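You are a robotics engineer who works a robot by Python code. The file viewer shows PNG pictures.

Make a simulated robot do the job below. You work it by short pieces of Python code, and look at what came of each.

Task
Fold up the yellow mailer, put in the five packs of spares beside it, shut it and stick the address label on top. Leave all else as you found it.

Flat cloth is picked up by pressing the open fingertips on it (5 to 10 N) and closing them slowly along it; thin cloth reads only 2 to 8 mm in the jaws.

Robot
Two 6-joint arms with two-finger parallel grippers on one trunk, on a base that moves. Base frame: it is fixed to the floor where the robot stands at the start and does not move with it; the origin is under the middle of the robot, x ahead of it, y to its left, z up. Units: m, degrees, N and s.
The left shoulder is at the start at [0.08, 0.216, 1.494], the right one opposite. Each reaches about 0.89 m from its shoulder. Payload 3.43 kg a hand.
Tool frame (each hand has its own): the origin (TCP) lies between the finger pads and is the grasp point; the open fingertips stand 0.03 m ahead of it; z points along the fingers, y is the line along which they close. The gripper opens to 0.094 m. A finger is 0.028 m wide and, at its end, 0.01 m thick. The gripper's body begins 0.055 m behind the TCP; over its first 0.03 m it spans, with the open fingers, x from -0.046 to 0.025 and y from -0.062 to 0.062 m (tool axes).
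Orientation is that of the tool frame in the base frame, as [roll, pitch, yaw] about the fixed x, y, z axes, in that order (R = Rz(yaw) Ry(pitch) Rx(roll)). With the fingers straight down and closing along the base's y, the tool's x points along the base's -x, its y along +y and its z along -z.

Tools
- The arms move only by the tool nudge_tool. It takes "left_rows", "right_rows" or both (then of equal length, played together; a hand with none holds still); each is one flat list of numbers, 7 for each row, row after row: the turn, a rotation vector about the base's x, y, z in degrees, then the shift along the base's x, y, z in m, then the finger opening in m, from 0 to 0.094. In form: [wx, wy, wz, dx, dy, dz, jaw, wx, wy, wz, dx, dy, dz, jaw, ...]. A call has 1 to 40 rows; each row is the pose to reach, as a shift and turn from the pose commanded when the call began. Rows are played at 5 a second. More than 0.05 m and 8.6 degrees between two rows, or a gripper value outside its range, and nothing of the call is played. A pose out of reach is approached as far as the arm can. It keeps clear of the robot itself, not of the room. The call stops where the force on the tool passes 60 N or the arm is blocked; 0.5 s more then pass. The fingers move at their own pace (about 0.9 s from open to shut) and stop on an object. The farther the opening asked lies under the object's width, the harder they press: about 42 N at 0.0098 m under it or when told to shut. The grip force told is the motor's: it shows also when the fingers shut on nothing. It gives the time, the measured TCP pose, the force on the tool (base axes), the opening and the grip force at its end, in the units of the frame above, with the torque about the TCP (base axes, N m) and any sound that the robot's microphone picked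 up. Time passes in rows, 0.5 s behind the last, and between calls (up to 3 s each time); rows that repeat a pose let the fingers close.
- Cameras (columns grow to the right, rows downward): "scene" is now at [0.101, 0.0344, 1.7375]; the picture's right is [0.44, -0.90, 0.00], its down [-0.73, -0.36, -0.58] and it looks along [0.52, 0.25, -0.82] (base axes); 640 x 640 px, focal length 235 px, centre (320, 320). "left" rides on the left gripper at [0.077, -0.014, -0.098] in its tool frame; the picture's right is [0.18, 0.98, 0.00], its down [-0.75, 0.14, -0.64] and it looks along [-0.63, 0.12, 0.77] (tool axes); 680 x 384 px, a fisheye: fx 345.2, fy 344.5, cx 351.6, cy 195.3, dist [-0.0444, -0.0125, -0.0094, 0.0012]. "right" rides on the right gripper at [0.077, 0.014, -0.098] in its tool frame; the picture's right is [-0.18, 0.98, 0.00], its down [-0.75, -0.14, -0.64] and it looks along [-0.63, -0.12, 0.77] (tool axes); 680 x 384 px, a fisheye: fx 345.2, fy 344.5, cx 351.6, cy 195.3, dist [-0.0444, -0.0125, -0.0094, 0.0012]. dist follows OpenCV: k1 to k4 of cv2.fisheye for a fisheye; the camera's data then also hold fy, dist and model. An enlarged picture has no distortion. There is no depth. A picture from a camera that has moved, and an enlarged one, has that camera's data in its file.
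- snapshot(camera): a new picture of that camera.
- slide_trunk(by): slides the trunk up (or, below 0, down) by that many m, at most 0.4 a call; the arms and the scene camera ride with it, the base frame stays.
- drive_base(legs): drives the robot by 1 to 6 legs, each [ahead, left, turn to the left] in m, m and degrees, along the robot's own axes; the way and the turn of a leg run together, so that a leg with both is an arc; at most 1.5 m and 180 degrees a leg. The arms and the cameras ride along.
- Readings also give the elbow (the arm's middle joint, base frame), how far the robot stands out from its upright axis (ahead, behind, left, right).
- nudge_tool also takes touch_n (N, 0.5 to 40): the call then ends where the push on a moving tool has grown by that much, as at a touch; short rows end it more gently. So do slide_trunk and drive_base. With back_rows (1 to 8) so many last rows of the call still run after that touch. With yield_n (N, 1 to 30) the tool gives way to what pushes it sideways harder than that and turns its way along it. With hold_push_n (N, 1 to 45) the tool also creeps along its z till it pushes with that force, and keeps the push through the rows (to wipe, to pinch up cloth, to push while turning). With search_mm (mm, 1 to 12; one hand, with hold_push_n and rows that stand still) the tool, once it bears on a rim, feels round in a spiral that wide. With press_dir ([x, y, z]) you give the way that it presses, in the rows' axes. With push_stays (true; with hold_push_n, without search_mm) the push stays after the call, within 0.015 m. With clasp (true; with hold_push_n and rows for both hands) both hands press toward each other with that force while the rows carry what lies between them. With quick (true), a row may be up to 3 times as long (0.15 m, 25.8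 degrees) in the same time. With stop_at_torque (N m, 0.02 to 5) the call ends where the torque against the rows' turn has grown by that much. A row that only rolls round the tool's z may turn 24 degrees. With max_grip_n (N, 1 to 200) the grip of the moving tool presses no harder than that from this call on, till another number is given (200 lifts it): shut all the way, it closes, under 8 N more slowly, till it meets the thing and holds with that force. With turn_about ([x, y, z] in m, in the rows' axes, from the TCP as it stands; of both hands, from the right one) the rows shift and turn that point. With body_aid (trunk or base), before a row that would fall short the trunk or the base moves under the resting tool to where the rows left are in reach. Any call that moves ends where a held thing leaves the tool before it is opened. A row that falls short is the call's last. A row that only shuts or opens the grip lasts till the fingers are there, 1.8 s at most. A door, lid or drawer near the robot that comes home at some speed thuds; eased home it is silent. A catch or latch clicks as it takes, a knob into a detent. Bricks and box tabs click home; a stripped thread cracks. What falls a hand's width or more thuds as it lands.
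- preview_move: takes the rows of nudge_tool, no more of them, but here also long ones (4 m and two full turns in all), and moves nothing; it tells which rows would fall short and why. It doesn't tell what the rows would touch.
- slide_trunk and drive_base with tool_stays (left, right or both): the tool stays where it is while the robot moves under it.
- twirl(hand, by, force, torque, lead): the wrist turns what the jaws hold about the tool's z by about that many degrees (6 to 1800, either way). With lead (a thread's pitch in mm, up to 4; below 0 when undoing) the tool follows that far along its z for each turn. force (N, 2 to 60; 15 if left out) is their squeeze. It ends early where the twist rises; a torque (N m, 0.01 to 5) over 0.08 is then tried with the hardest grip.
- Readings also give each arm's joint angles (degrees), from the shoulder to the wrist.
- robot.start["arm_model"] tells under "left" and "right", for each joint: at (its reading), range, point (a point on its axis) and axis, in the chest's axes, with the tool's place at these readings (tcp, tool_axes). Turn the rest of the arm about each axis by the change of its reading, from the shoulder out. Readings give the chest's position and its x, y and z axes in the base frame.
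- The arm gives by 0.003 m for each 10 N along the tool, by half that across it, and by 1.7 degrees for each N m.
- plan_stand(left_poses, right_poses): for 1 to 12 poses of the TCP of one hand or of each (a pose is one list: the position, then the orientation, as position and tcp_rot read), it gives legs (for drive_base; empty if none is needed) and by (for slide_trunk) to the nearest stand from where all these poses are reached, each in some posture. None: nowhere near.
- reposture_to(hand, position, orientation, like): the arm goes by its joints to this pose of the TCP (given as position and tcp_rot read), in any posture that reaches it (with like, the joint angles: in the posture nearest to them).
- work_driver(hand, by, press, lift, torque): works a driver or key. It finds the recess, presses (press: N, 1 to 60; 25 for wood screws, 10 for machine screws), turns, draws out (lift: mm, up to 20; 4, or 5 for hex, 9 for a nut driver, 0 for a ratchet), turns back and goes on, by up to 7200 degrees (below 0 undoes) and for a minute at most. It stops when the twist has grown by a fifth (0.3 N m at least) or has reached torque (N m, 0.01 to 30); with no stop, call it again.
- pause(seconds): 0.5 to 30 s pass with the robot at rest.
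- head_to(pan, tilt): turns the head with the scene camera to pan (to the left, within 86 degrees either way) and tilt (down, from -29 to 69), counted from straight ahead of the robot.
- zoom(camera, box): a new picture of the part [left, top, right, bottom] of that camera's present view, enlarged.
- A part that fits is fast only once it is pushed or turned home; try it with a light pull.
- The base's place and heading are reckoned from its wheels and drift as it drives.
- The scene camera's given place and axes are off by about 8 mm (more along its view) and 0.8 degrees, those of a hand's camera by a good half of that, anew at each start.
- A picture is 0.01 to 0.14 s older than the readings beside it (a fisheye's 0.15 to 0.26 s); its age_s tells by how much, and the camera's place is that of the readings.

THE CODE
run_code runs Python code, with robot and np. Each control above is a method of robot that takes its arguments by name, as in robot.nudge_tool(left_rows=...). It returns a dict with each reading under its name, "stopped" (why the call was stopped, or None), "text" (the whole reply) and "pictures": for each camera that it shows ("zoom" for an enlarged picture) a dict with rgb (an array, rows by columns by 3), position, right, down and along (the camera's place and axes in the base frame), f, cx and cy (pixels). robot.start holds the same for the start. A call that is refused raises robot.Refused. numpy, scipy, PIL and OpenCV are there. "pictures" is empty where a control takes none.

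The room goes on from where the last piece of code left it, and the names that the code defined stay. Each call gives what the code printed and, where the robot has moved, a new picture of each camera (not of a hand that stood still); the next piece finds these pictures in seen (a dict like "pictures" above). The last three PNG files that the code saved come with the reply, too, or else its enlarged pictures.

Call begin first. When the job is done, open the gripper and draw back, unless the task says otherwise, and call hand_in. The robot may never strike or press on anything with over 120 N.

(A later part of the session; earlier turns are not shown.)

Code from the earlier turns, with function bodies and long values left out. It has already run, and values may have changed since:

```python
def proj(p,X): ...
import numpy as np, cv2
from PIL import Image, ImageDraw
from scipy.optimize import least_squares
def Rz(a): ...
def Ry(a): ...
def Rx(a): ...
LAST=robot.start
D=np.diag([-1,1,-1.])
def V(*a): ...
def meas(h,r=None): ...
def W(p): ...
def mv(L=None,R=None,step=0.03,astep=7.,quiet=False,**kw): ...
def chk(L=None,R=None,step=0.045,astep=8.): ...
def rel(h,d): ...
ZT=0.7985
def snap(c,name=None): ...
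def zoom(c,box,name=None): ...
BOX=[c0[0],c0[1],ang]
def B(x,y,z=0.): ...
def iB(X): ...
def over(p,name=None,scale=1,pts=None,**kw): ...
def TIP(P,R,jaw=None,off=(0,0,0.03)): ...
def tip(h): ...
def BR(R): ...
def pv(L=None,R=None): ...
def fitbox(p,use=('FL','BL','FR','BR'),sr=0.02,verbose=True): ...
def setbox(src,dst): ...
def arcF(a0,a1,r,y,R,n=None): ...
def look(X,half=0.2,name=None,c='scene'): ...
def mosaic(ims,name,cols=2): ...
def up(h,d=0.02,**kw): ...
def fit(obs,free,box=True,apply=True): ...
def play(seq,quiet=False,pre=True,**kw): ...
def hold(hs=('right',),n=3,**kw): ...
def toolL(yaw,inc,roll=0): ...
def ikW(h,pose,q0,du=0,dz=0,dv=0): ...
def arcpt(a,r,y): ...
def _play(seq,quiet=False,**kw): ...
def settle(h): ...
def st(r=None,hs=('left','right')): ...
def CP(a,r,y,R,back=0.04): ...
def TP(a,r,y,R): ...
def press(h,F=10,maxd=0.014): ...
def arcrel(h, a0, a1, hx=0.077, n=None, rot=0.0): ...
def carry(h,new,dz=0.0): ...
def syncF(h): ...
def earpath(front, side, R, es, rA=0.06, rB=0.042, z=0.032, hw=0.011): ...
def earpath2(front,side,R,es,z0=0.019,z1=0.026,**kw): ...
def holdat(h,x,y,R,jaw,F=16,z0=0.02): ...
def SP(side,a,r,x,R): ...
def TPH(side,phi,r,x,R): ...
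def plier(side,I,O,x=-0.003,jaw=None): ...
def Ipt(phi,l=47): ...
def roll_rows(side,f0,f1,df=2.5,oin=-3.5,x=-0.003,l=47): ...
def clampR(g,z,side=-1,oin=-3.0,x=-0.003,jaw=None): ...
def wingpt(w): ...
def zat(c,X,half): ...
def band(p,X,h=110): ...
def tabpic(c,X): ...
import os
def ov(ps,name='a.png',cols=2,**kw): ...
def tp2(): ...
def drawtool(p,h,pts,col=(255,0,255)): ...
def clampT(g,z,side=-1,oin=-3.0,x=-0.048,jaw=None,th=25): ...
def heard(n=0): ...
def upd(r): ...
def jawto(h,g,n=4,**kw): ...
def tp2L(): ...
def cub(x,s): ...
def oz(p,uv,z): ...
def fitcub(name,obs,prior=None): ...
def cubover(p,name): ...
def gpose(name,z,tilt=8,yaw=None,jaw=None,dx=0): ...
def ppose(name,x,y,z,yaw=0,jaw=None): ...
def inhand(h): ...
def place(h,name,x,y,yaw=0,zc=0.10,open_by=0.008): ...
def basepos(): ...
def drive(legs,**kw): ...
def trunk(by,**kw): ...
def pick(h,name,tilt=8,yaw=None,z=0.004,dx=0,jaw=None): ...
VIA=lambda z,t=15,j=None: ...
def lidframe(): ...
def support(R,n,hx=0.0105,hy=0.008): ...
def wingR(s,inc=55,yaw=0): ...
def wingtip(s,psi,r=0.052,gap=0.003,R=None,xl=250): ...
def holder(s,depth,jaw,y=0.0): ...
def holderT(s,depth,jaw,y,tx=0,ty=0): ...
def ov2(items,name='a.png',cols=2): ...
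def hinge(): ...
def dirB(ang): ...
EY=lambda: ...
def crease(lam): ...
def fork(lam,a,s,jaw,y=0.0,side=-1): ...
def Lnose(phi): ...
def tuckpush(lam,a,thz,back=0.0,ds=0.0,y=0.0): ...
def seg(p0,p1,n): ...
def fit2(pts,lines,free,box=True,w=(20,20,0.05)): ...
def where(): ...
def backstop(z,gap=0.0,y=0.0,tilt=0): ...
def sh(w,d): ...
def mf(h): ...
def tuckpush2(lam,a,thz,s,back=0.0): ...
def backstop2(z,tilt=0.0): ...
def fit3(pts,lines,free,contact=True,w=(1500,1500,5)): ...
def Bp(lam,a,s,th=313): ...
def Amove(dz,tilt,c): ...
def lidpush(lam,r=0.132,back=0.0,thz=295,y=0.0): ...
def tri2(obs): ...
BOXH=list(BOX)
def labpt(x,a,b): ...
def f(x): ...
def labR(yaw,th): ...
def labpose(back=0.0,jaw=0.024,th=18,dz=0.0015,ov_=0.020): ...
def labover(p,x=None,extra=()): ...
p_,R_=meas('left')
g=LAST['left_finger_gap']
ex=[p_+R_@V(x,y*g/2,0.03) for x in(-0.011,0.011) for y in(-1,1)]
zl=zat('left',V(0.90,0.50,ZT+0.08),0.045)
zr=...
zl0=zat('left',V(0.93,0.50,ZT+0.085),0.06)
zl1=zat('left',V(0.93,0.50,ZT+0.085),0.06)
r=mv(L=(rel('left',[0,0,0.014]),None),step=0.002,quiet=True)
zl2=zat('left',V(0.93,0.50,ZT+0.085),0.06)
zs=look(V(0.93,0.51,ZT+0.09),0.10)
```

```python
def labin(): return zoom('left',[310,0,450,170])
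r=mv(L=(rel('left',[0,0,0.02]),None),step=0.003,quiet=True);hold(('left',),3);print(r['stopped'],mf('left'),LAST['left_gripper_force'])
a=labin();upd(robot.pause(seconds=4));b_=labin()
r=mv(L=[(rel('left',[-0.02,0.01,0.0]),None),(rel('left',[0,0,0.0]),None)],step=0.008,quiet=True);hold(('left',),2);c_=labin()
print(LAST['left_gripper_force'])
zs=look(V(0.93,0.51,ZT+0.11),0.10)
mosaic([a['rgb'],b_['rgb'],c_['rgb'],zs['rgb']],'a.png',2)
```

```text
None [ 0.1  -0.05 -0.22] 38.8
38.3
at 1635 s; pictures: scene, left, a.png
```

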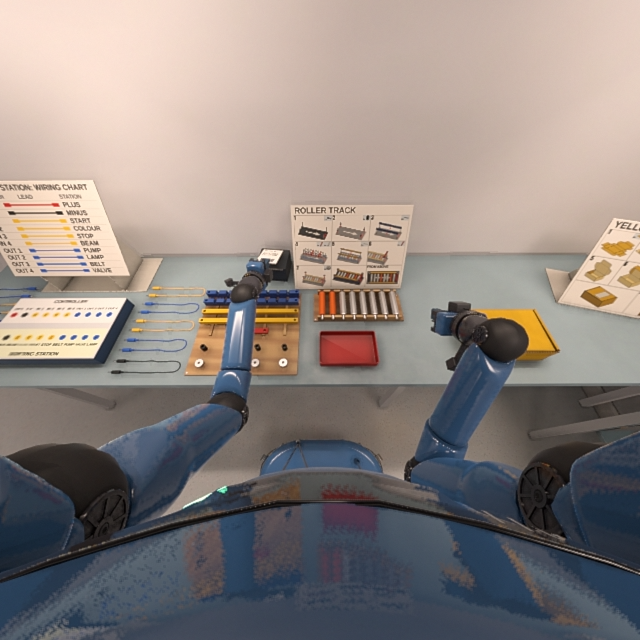

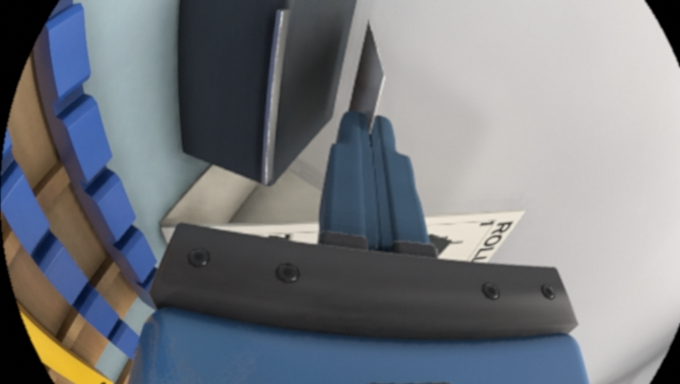

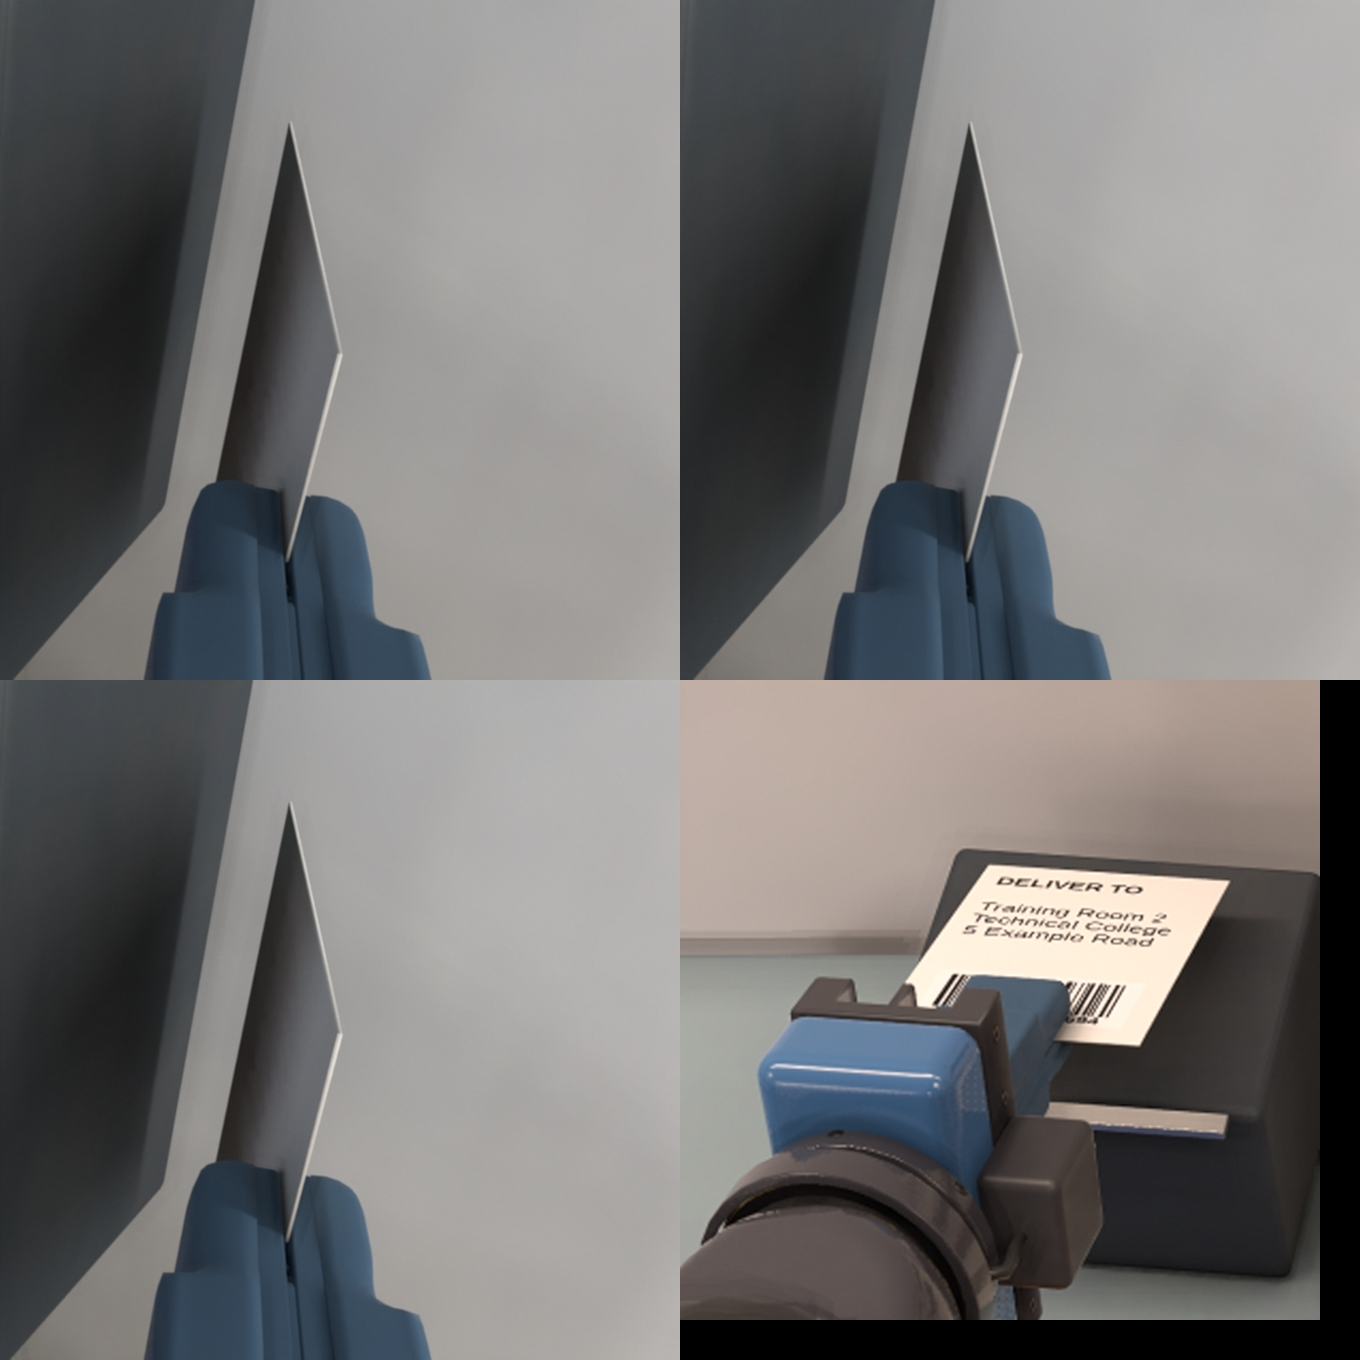

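```python
mv(L=[TIP(V(0.80,0.512,ZT+0.15),labR(-5,22)),TIP(V(0.70,0.48,ZT+0.17),labR(-2,28))],step=0.012,astep=2,quiet=True);hold(('left',),2);st(hs=('left',))
trunk(0.08)
a=labin()
drive([[-0.05,-0.655,0]]);st()
b_=labin()
BOX[:]=BOXH
z4=look(B(0,0,0.08),0.18)
over(z4,'_o.png');im=np.array(Image.open('_o.png').convert('RGB'));os.remove('_o.png')
mosaic([a['rgb'],b_['rgb'],im],'a.png',2)
```

```text
L tipB [ 46.9 772.9 169.5] z [ 0.88 -0.04 -0.47] y [ 0.47 -0.01  0.88] F [-0.  -0.5  0.8] gap 0.0 g 39.0 q [ -7 -10 132  -5 -60 -85]
None
chest [0.0037, 0.3389, 1.3843]
None
base [ 0.11  -0.343  0.8  ] [0.244, -0.268, 1.3841]
L tipB [  5.8 128.7 249.6] z [ 0.88 -0.02 -0.47] y [ 0.47 -0.    0.88] F [ 0.2 -1.   0. ] gap 0.0 g 38.1 q [ -7 -10 132  -5 -60 -85]
R tipB [ -63.6 -352.   289.5] z [ 0.71  0.   -0.71] y [-0.01  1.   -0.  ] F [-0.3  0.4  0.3] gap 0.0 g 32.7 q [  21   -2  146   15 -100  -13]
at 1647 s; pictures: scene, right, left, a.png
```

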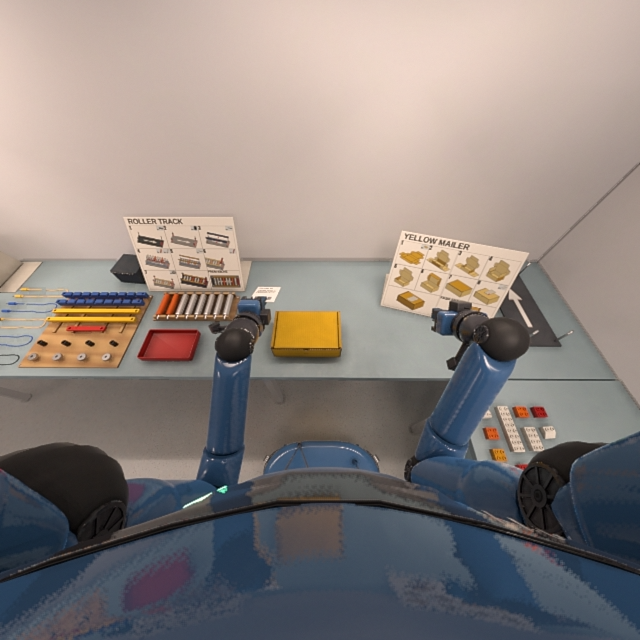

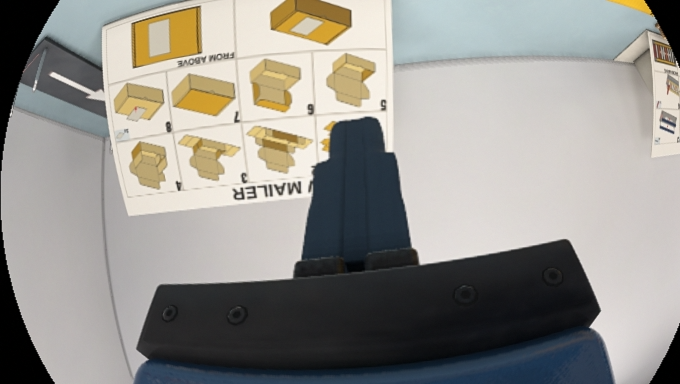

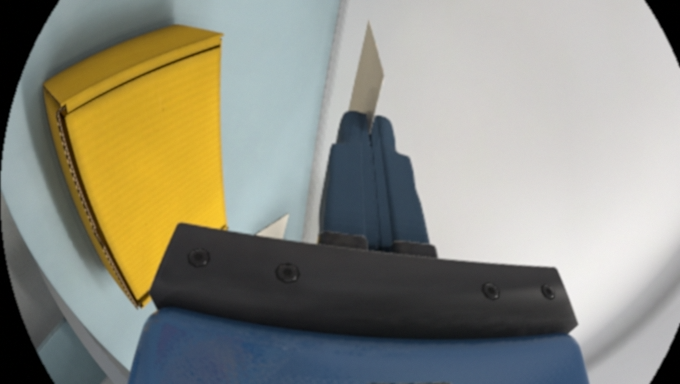

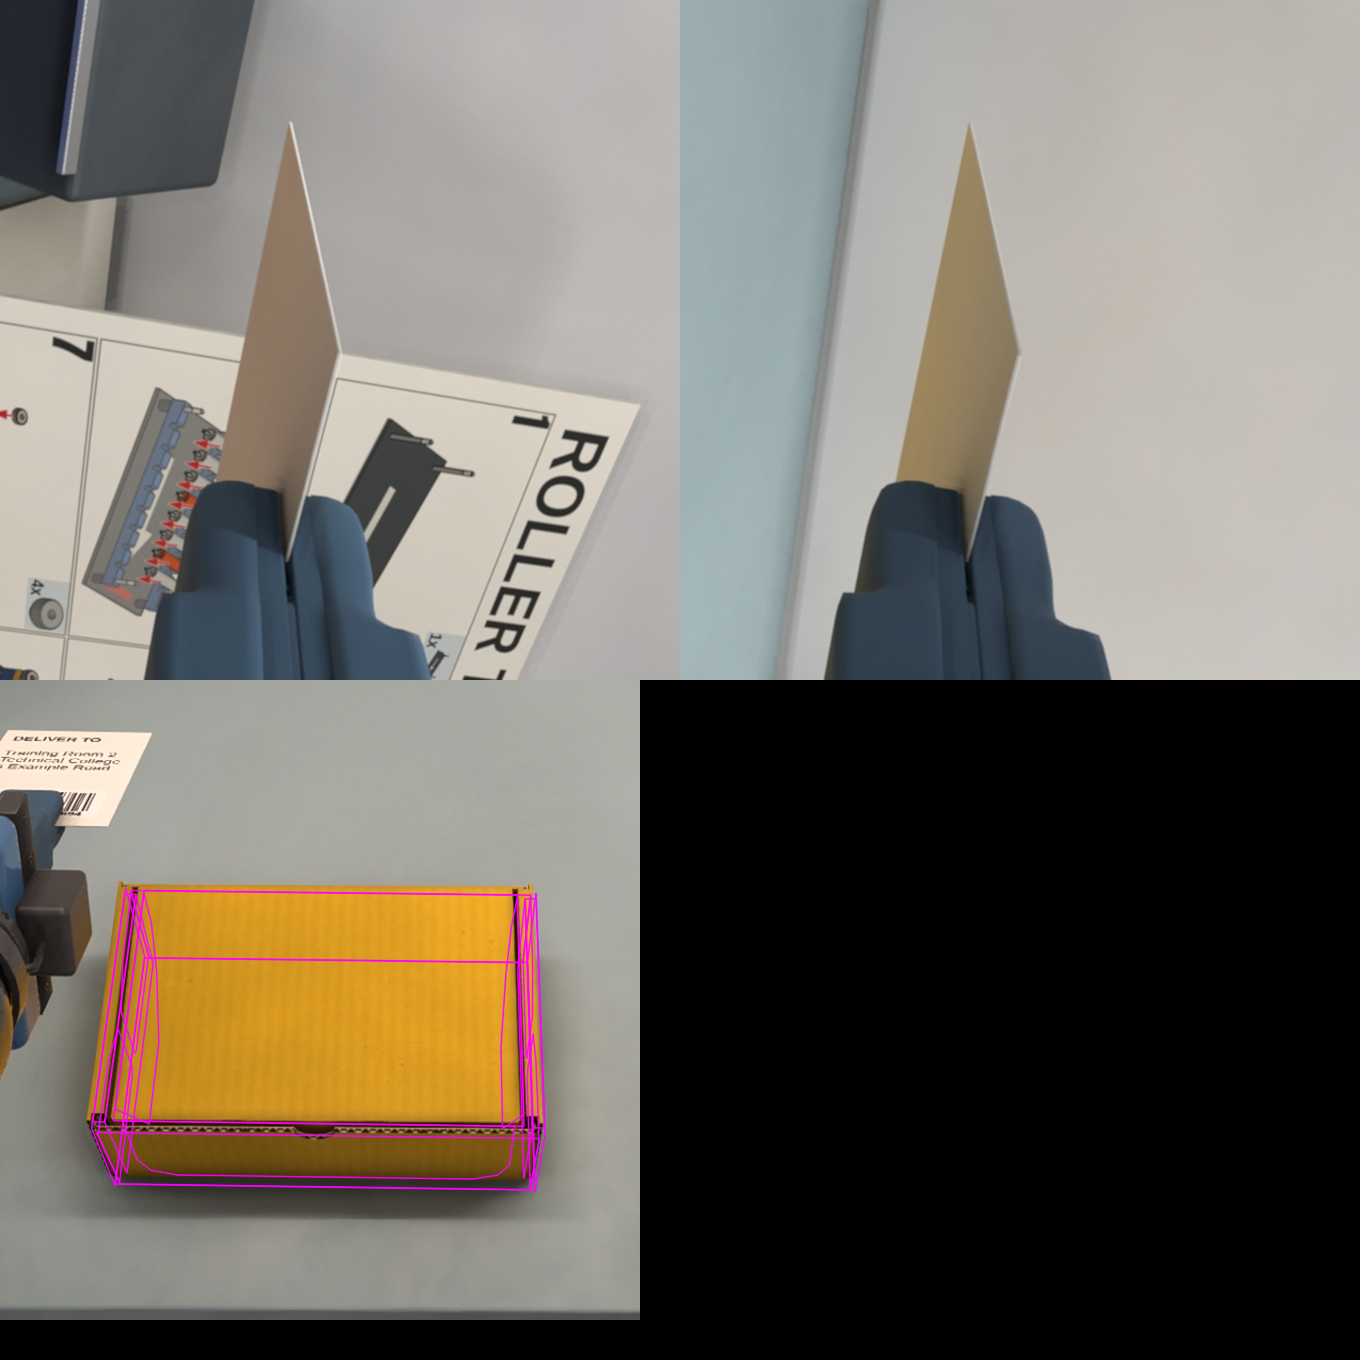

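```python
pts=[((0.077,0.111),(137,207)),((0.077,-0.111),(512,211)),((-0.0745,0.111),(111,440)),((-0.0745,-0.111),(520,444))]
def f(x):
    BOX[:]=x;return np.concatenate([proj(z4,B(*a,0.0785))[0]-uv for a,uv in pts])
s=least_squares(f,BOXH,x_scale=[.001,.001,1]);BOX[:]=s.x;print(np.round(BOX,4),s.fun.round(1))
pT,RT=meas('left')
def inh(x,a,b,pose=None):
    p,R=pose or (pT,RT);c,s_=np.cos(np.radians(x[2])),np.sin(np.radians(x[2]))
    lz=a*0.114;lx=b*0.038
    return p+R@V(x[0]+c*lx+s_*lz,x[3]*0,x[1]+c*lz-s_*lx)
def f(x): return np.r_[(proj(b_,inh(x,1,1))[0]-(289,123))*0.3,(proj(b_,inh(x,0,1))[0]-(340,353))*0.3,proj(z4,inh(x,1,-1))[0]-(152,53),proj(z4,inh(x,0,-1))[0]-(108,146),proj(z4,inh(x,1,1))[0]-(8,50),x[3]]
s=least_squares(f,[0,0.011,0,0],x_scale=[.001,.001,1,1]);IH=s.x;print(IH.round(4),s.fun.round(1))
def placepose(h,th=12,jaw=0.0,back=0.0,cx=0.001,cy=-0.020):
    # far edge of the label at height h over the lid
    R=labR(BOX[2]-IH[2],th);far=B(cx+0.057,cy,0.0785+0.0005+h)
    return (far-inh(IH,1,0,pose=(V(0,0,0),R))-back*R[:,2],R,jaw)
def presspose(x,y,z,jaw=0.0): return TIP(B(x,y,z),BR(Rx(15)@Ry(-12)@Rz(90)@D),jaw)
wl=[placepose(0.06,th=18),placepose(0.02),placepose(0.0),placepose(0.0,back=0.06)];chk(L=wl)
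wr=[TIP(B(0.0,-0.22,0.22),BR(Rx(20)@Ry(-25)@Rz(45)@D),0.0),presspose(0.05,-0.1,0.14),presspose(0.05,-0.02,0.11),presspose(0.05,-0.02,0.075)];chk(R=wr)
pv(L=wl,R=wr)
```

```text
[ 0.6473 -0.2907 -0.1833] [ 0.   0.6  1.8 -1.1 -3.8  0.3  2.2 -0.5]
[ 0.0003  0.0112 -0.6617  0.    ] [-2.2  2.  -4.3  1.8 -1.  -1.7 -4.  -2.1 -1.  -1.6  0. ]
left 9 bad [] qend [-53. -19. 103. -80. -52.  -2.] min [-53. -19.  95. -80. -53. -74.] max [-16. -12. 129. -16. -42.  -2.] maxstep 15.0
right 16 bad [] qend [-22.  24.  78.   9. -85. -65.] min [ -22.   -1.   78.    9. -106.  -71.] max [ 18.  25. 143.  20. -85. -16.] maxstep 6.0
every row is in reach
at 1647 s; pictures: scene
```

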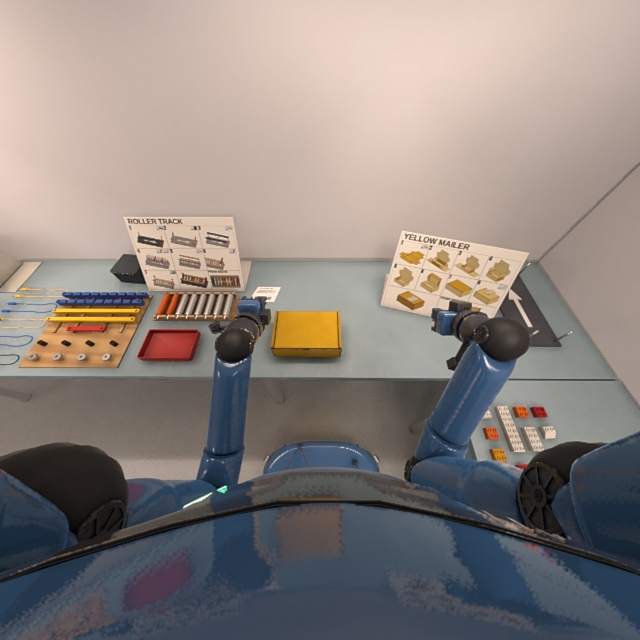

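```python
IH[2]=-0.3
mv(L=[placepose(0.06,th=18),placepose(0.012)],step=0.012,astep=2,quiet=True)
mv(R=wr[:2],quiet=True);hold(('left','right'),3);st()
def labtarget(p,pose=None):
    im=p['rgb'].copy()
    T=[proj(p,B(0.001+a*0.057,-0.020+b*0.038,0.0785))[0] for a,b in((-1,1),(-1,-1),(1,-1),(1,1))]
    cv2.polylines(im,[np.round(T).astype(np.int32)],True,(0,160,0),1,cv2.LINE_AA)
    T=[proj(p,B(a,b,0.0785))[0] for a,b in((0.077,0.111),(0.077,-0.111),(-0.0745,-0.111),(-0.0745,0.111))]
    cv2.polylines(im,[np.round(T).astype(np.int32)],True,(0,0,255),1,cv2.LINE_AA)
    if pose:
        T=[proj(p,inh(IH,a,b,pose=pose))[0] for a,b in((0,1),(0,-1),(1,-1),(1,1))]
        cv2.polylines(im,[np.round(T).astype(np.int32)],True,(255,0,255),1,cv2.LINE_AA)
    return im
z4=look(B(0,0,0.08),0.15);zr=zat('right',B(0.0,-0.0,0.085),0.08);zl=zat('left',B(0.02,-0.02,0.085),0.08)
mosaic([labtarget(p,meas('left')) for p in (z4,zr,zl)],'a.png',2)
```

```text
L tipB [-36.5 -19.7 111.3] z [ 0.98 -0.   -0.21] y [0.21 0.   0.98] F [-0.7 -0.6  0.4] gap 0.0 g 38.4 q [-43 -13  98 -77 -42  -6]
R tipB [  48.4 -101.9  139.8] z [ 0.2   0.25 -0.95] y [-0.98  0.06 -0.19] F [ 0.5  0.2 -0.9] gap 0.0 g 32.4 q [-13  22  93  12 -99 -72]
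at 1655 s; pictures: scene, right, left, a.png
```

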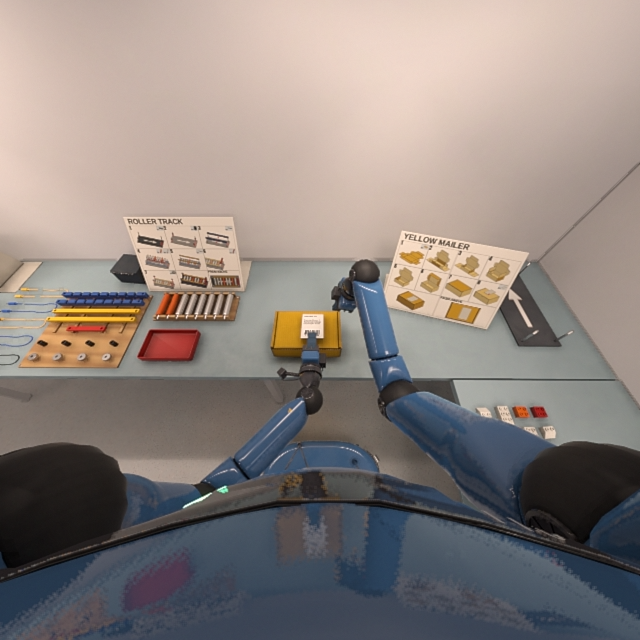

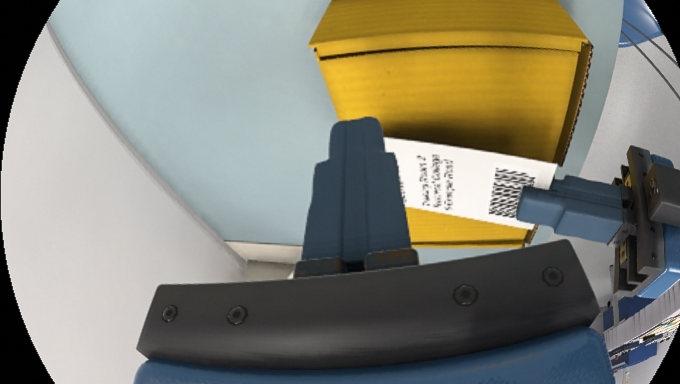

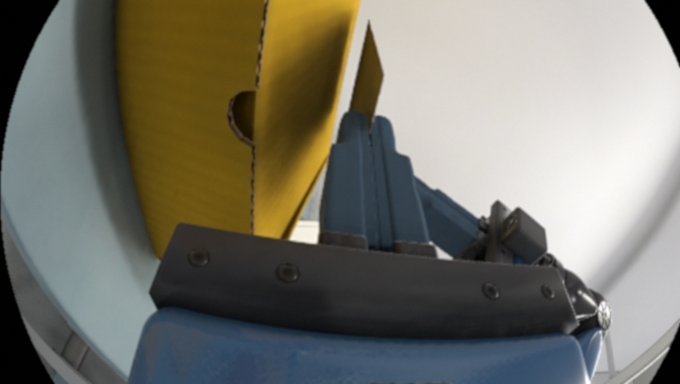

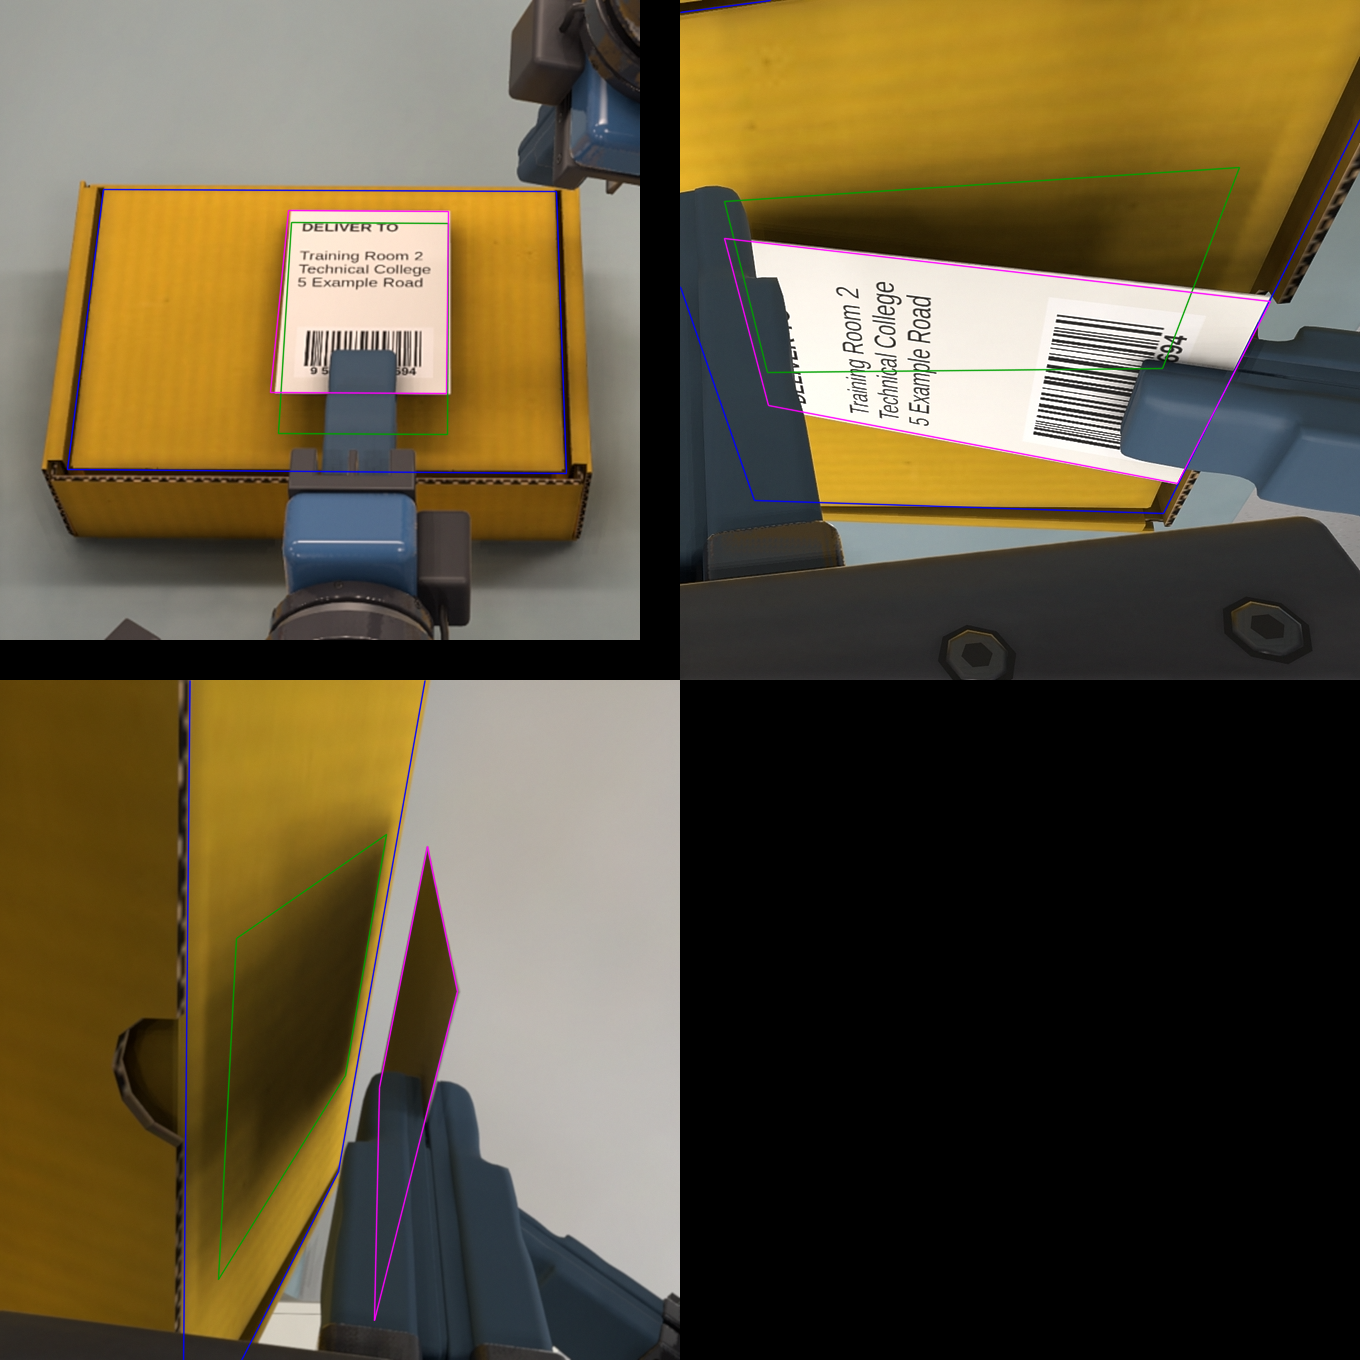

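```python
r=mv(L=placepose(-0.0005),step=0.0015,quiet=True);hold(('left',),4);print(mf('left'))
mv(R=[presspose(0.053,-0.02,0.115),presspose(0.053,-0.02,0.096)],step=0.01,quiet=True);hold(('right',),3)
z=0.096
for i in range(16):
    z-=0.0015 if z>0.088 else 0.001
    mv(R=presspose(0.053,-0.02,z),step=0.002,quiet=True,pre=False);hold(('left','right'),3)
    if mf('right')[2]>2.5: break
print(z,(iB(tip('right'))*1000).round(1),mf('right'),mf('left'))
z4=look(B(0,0,0.08),0.15);zr=zat('right',B(0.0,-0.02,0.085),0.07);zl=zat('left',B(0.02,-0.02,0.085),0.07)
mosaic([labtarget(p) for p in (z4,zr,zl)],'a.png',2)
```

```text
[0.3  0.03 0.21]
0.086 [ 53.3 -20.3  87.7] [1.51 0.19 2.91] [-0.07 -0.21 -0.14]
at 1670 s; pictures: scene, right, left, a.png
```

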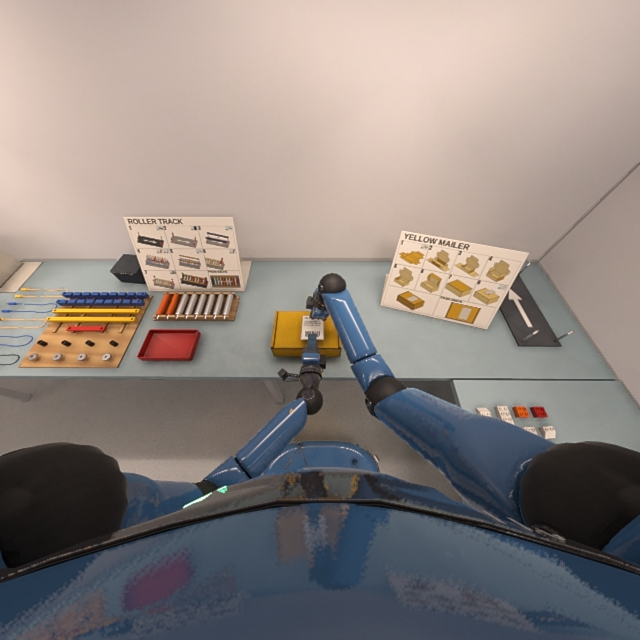

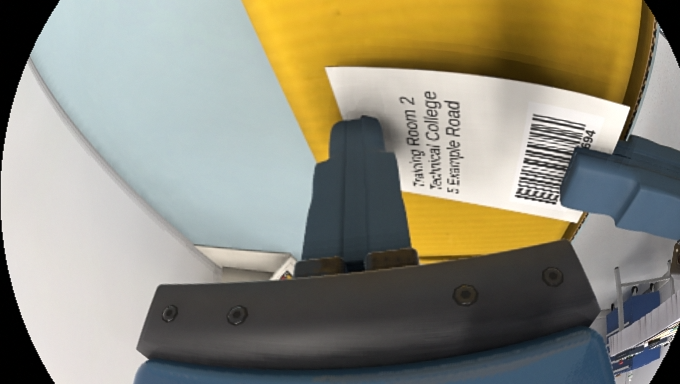

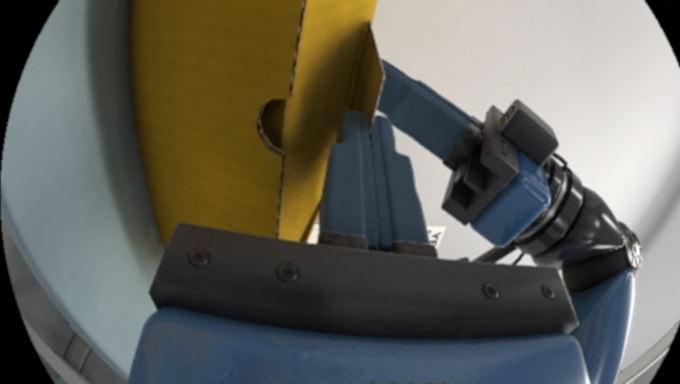

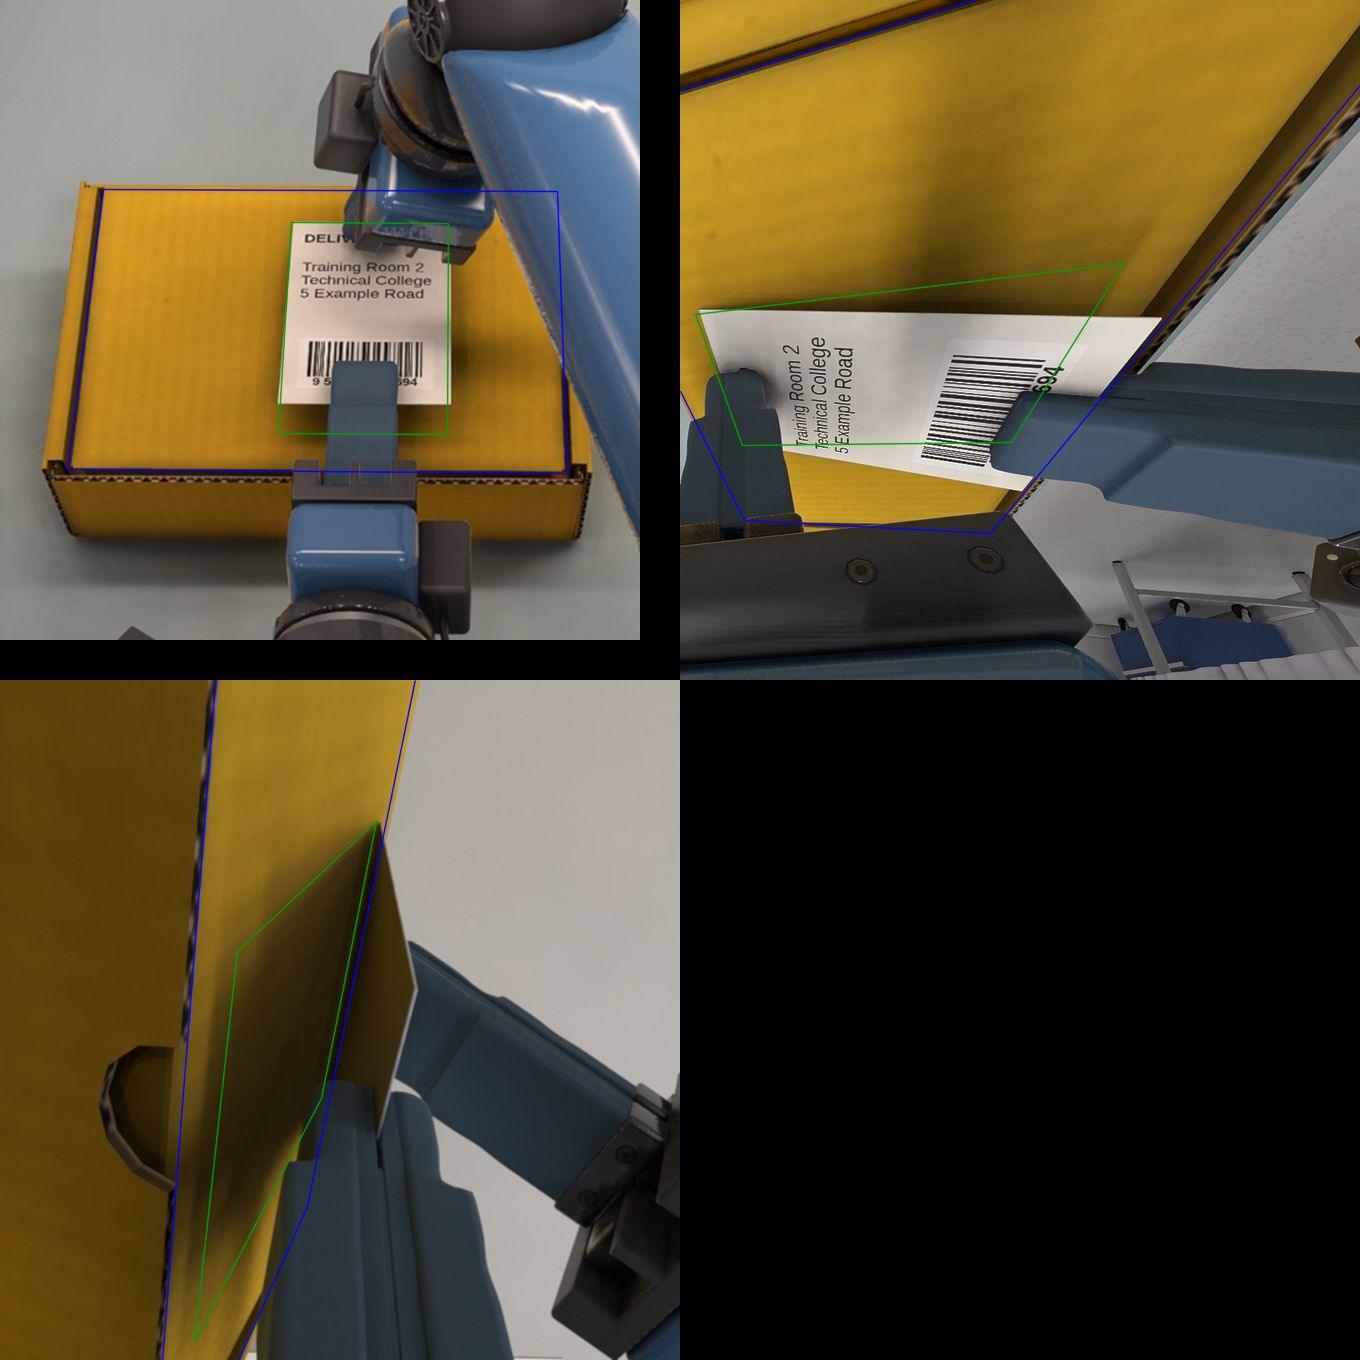

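```python
mv(R=(rel('right',[0,0,-0.001]),None),quiet=True,pre=False)
mv(L=(rel('left',[0,0,0.001]),None,0.007),quiet=True,pre=False);hold(('left','right'),5);print(mf('left'),mf('right'),LAST['left_finger_gap'])
za=zat('right',B(0.0,-0.02,0.085),0.07)
r=mv(L=(rel('left',[-0.03,0,0]),None),step=0.002,quiet=True);print(r['stopped']);hold(('left','right'),4);print(mf('left'),mf('right'))
z4=look(B(0,0,0.08),0.15);zr=zat('right',B(0.0,-0.02,0.085),0.07);zl=zat('left',B(0.0,-0.02,0.085),0.07)
mosaic([labtarget(p) for p in (za,z4,zr,zl)],'a.png',2)
```

```text
[-0.15  0.12 -0.45] [1.06 0.   4.08] 0.0063
None
[-0.14 -0.36  0.01] [-0.17 -0.19 -0.14]
at 1676 s; pictures: scene, left, a.png
```

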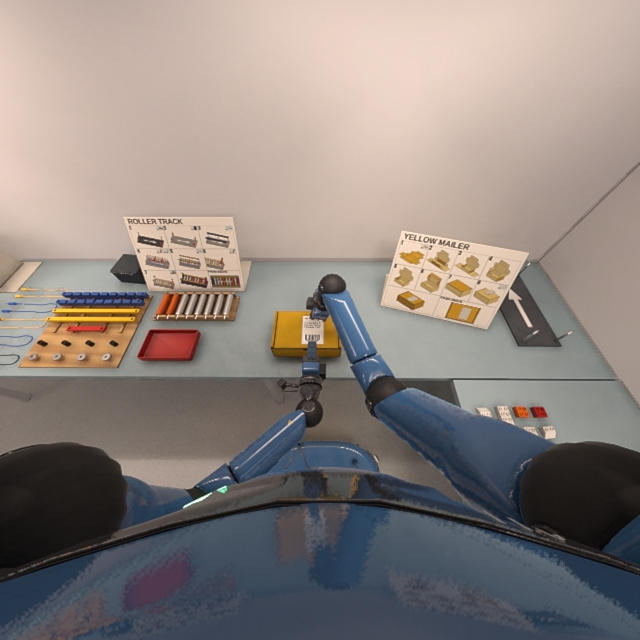

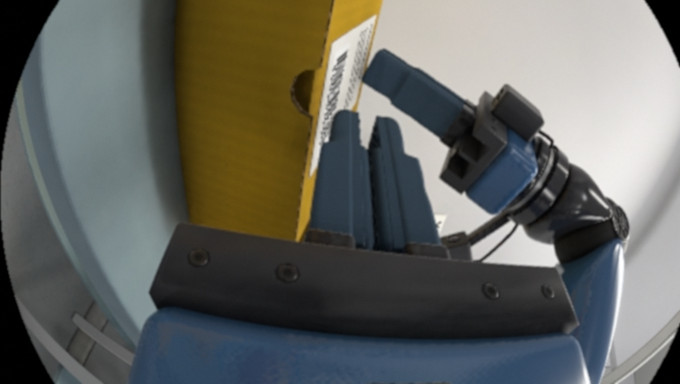

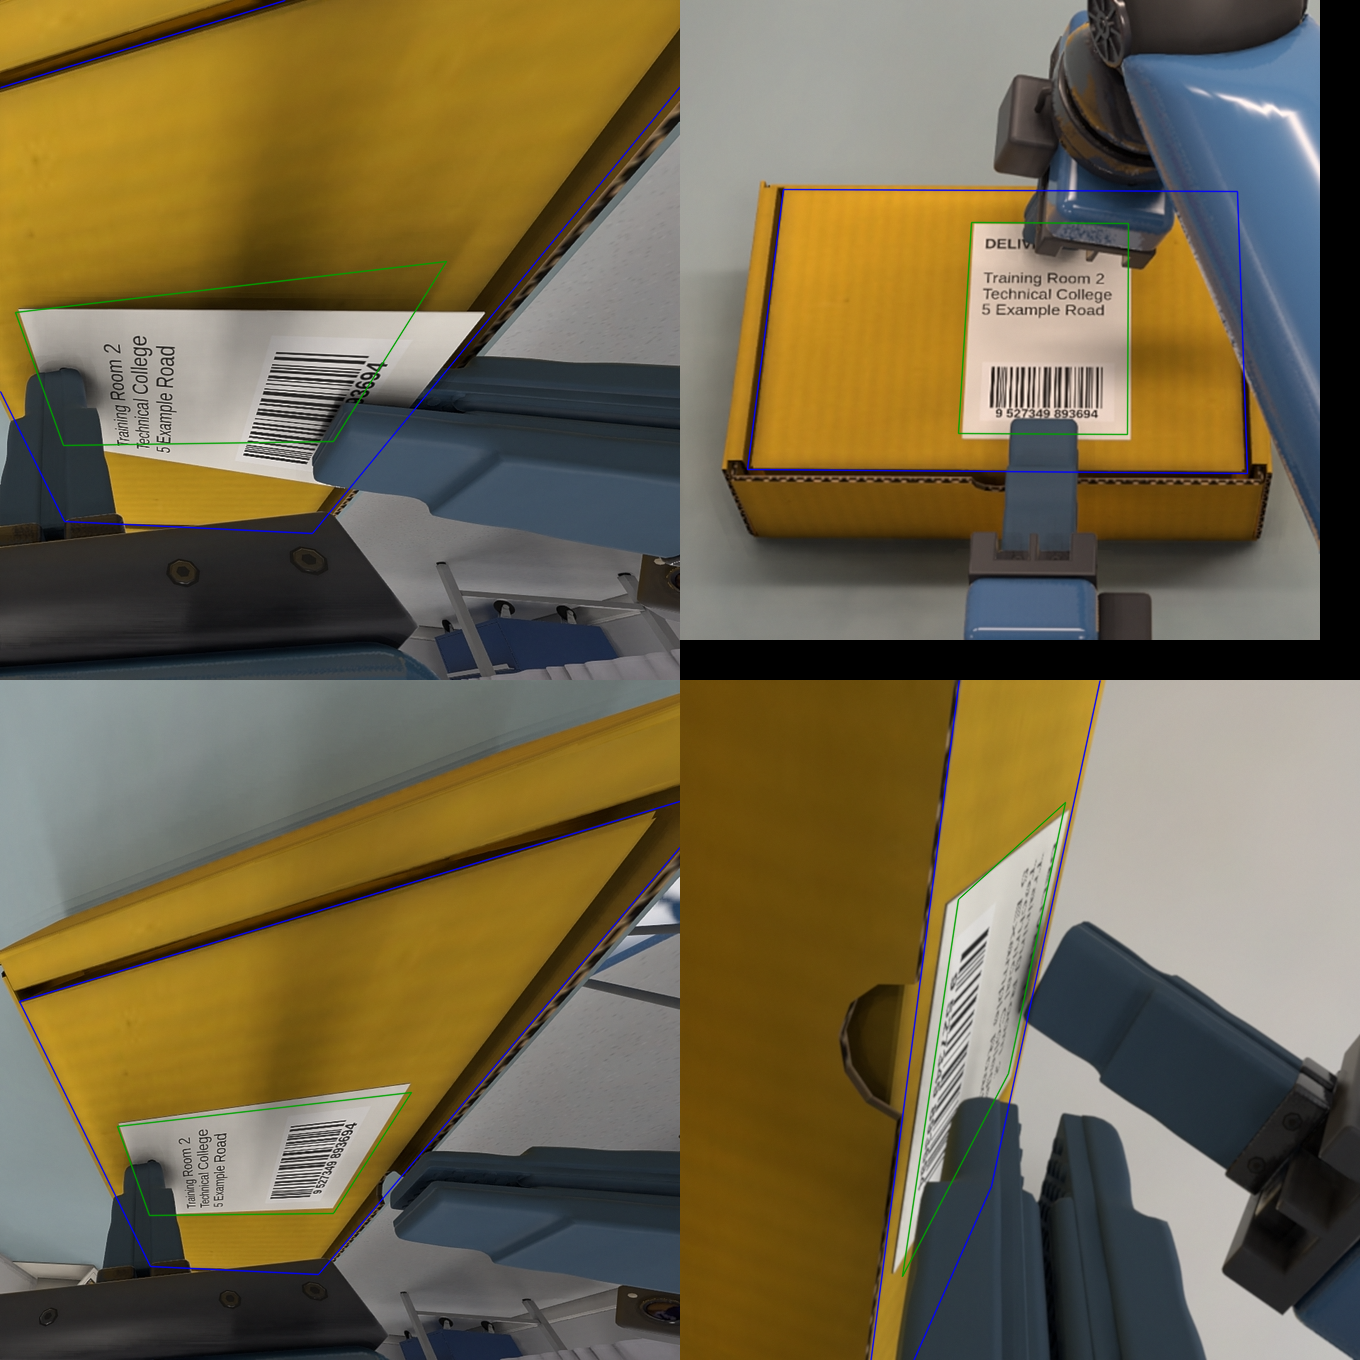

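```python
print(st())
print('tipL',iB(tip('left')) if True else None)
print('tipR',iB(tip('right')))
import inspect
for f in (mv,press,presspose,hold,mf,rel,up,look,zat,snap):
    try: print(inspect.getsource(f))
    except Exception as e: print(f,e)
```

```text
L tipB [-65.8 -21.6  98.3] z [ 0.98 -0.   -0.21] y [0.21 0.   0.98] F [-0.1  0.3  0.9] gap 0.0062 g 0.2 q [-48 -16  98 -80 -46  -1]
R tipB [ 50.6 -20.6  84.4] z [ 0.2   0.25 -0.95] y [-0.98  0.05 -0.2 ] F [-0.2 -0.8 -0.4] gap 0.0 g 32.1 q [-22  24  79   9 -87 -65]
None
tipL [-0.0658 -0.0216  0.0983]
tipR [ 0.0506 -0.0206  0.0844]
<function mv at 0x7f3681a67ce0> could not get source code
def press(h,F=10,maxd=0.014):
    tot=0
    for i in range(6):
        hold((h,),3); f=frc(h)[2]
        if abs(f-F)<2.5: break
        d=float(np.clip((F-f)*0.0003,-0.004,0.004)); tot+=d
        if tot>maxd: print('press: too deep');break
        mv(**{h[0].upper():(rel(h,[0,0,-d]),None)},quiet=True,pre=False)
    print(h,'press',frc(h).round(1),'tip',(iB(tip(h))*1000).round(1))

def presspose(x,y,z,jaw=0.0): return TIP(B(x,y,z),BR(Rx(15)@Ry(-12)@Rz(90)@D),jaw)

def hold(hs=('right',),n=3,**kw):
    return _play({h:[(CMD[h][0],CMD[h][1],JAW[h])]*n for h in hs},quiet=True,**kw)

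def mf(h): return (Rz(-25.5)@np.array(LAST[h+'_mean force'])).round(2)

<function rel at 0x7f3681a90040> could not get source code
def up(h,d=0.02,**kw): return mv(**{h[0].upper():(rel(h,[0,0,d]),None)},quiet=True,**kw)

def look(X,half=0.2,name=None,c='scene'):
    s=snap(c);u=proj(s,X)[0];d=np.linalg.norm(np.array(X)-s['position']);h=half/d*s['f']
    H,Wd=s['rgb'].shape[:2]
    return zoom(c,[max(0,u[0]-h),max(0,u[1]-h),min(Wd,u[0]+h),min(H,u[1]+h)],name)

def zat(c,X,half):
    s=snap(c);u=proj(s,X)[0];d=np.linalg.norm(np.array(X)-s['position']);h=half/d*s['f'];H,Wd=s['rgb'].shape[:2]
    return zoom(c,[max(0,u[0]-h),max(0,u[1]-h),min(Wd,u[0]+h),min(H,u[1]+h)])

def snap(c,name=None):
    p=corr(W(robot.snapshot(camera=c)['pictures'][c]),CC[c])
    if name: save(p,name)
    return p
at 1676 s; pictures: none, as the robot has not moved
```

```python
mv(L=(rel('left',[-0.02,0.02,0.06]),None))
mv(L=TIP(V(0.55,-0.05,ZT+0.22),Ry(-30)@D,0.03))
print(st())
z=look(B(0,0,0.08),0.17,'a.png')
s=snap('right','b.png')
```

```text
L tipB [-86.   -0.8 160. ] z [ 0.98 -0.   -0.21] y [0.21 0.   0.98] F [-0.   0.4 -0.1] gap 0.0062 g 0.1 q [-48 -22 114 -71 -49 -14]
L tipB [-101.1  242.2  219.2] z [ 0.5   0.   -0.86] y [0. 1. 0.] F [0.2 0.4 0.7] gap 0.0302 g 0.0 q [  18   -4  140    9 -107  -13]
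L tipB [-101.1  242.2  219.2] z [ 0.5   0.   -0.86] y [0. 1. 0.] F [0.2 0.4 0.7] gap 0.0302 g 0.0 q [  18   -4  140    9 -107  -13]
R tipB [ 50.9 -20.4  84.1] z [ 0.2   0.25 -0.95] y [-0.98  0.05 -0.2 ] F [ 0.2 -0.5  0.1] gap 0.0 g 33.0 q [-22  24  79   9 -87 -65]
None
at 1681 s; pictures: scene, left, a.png, b.png
```

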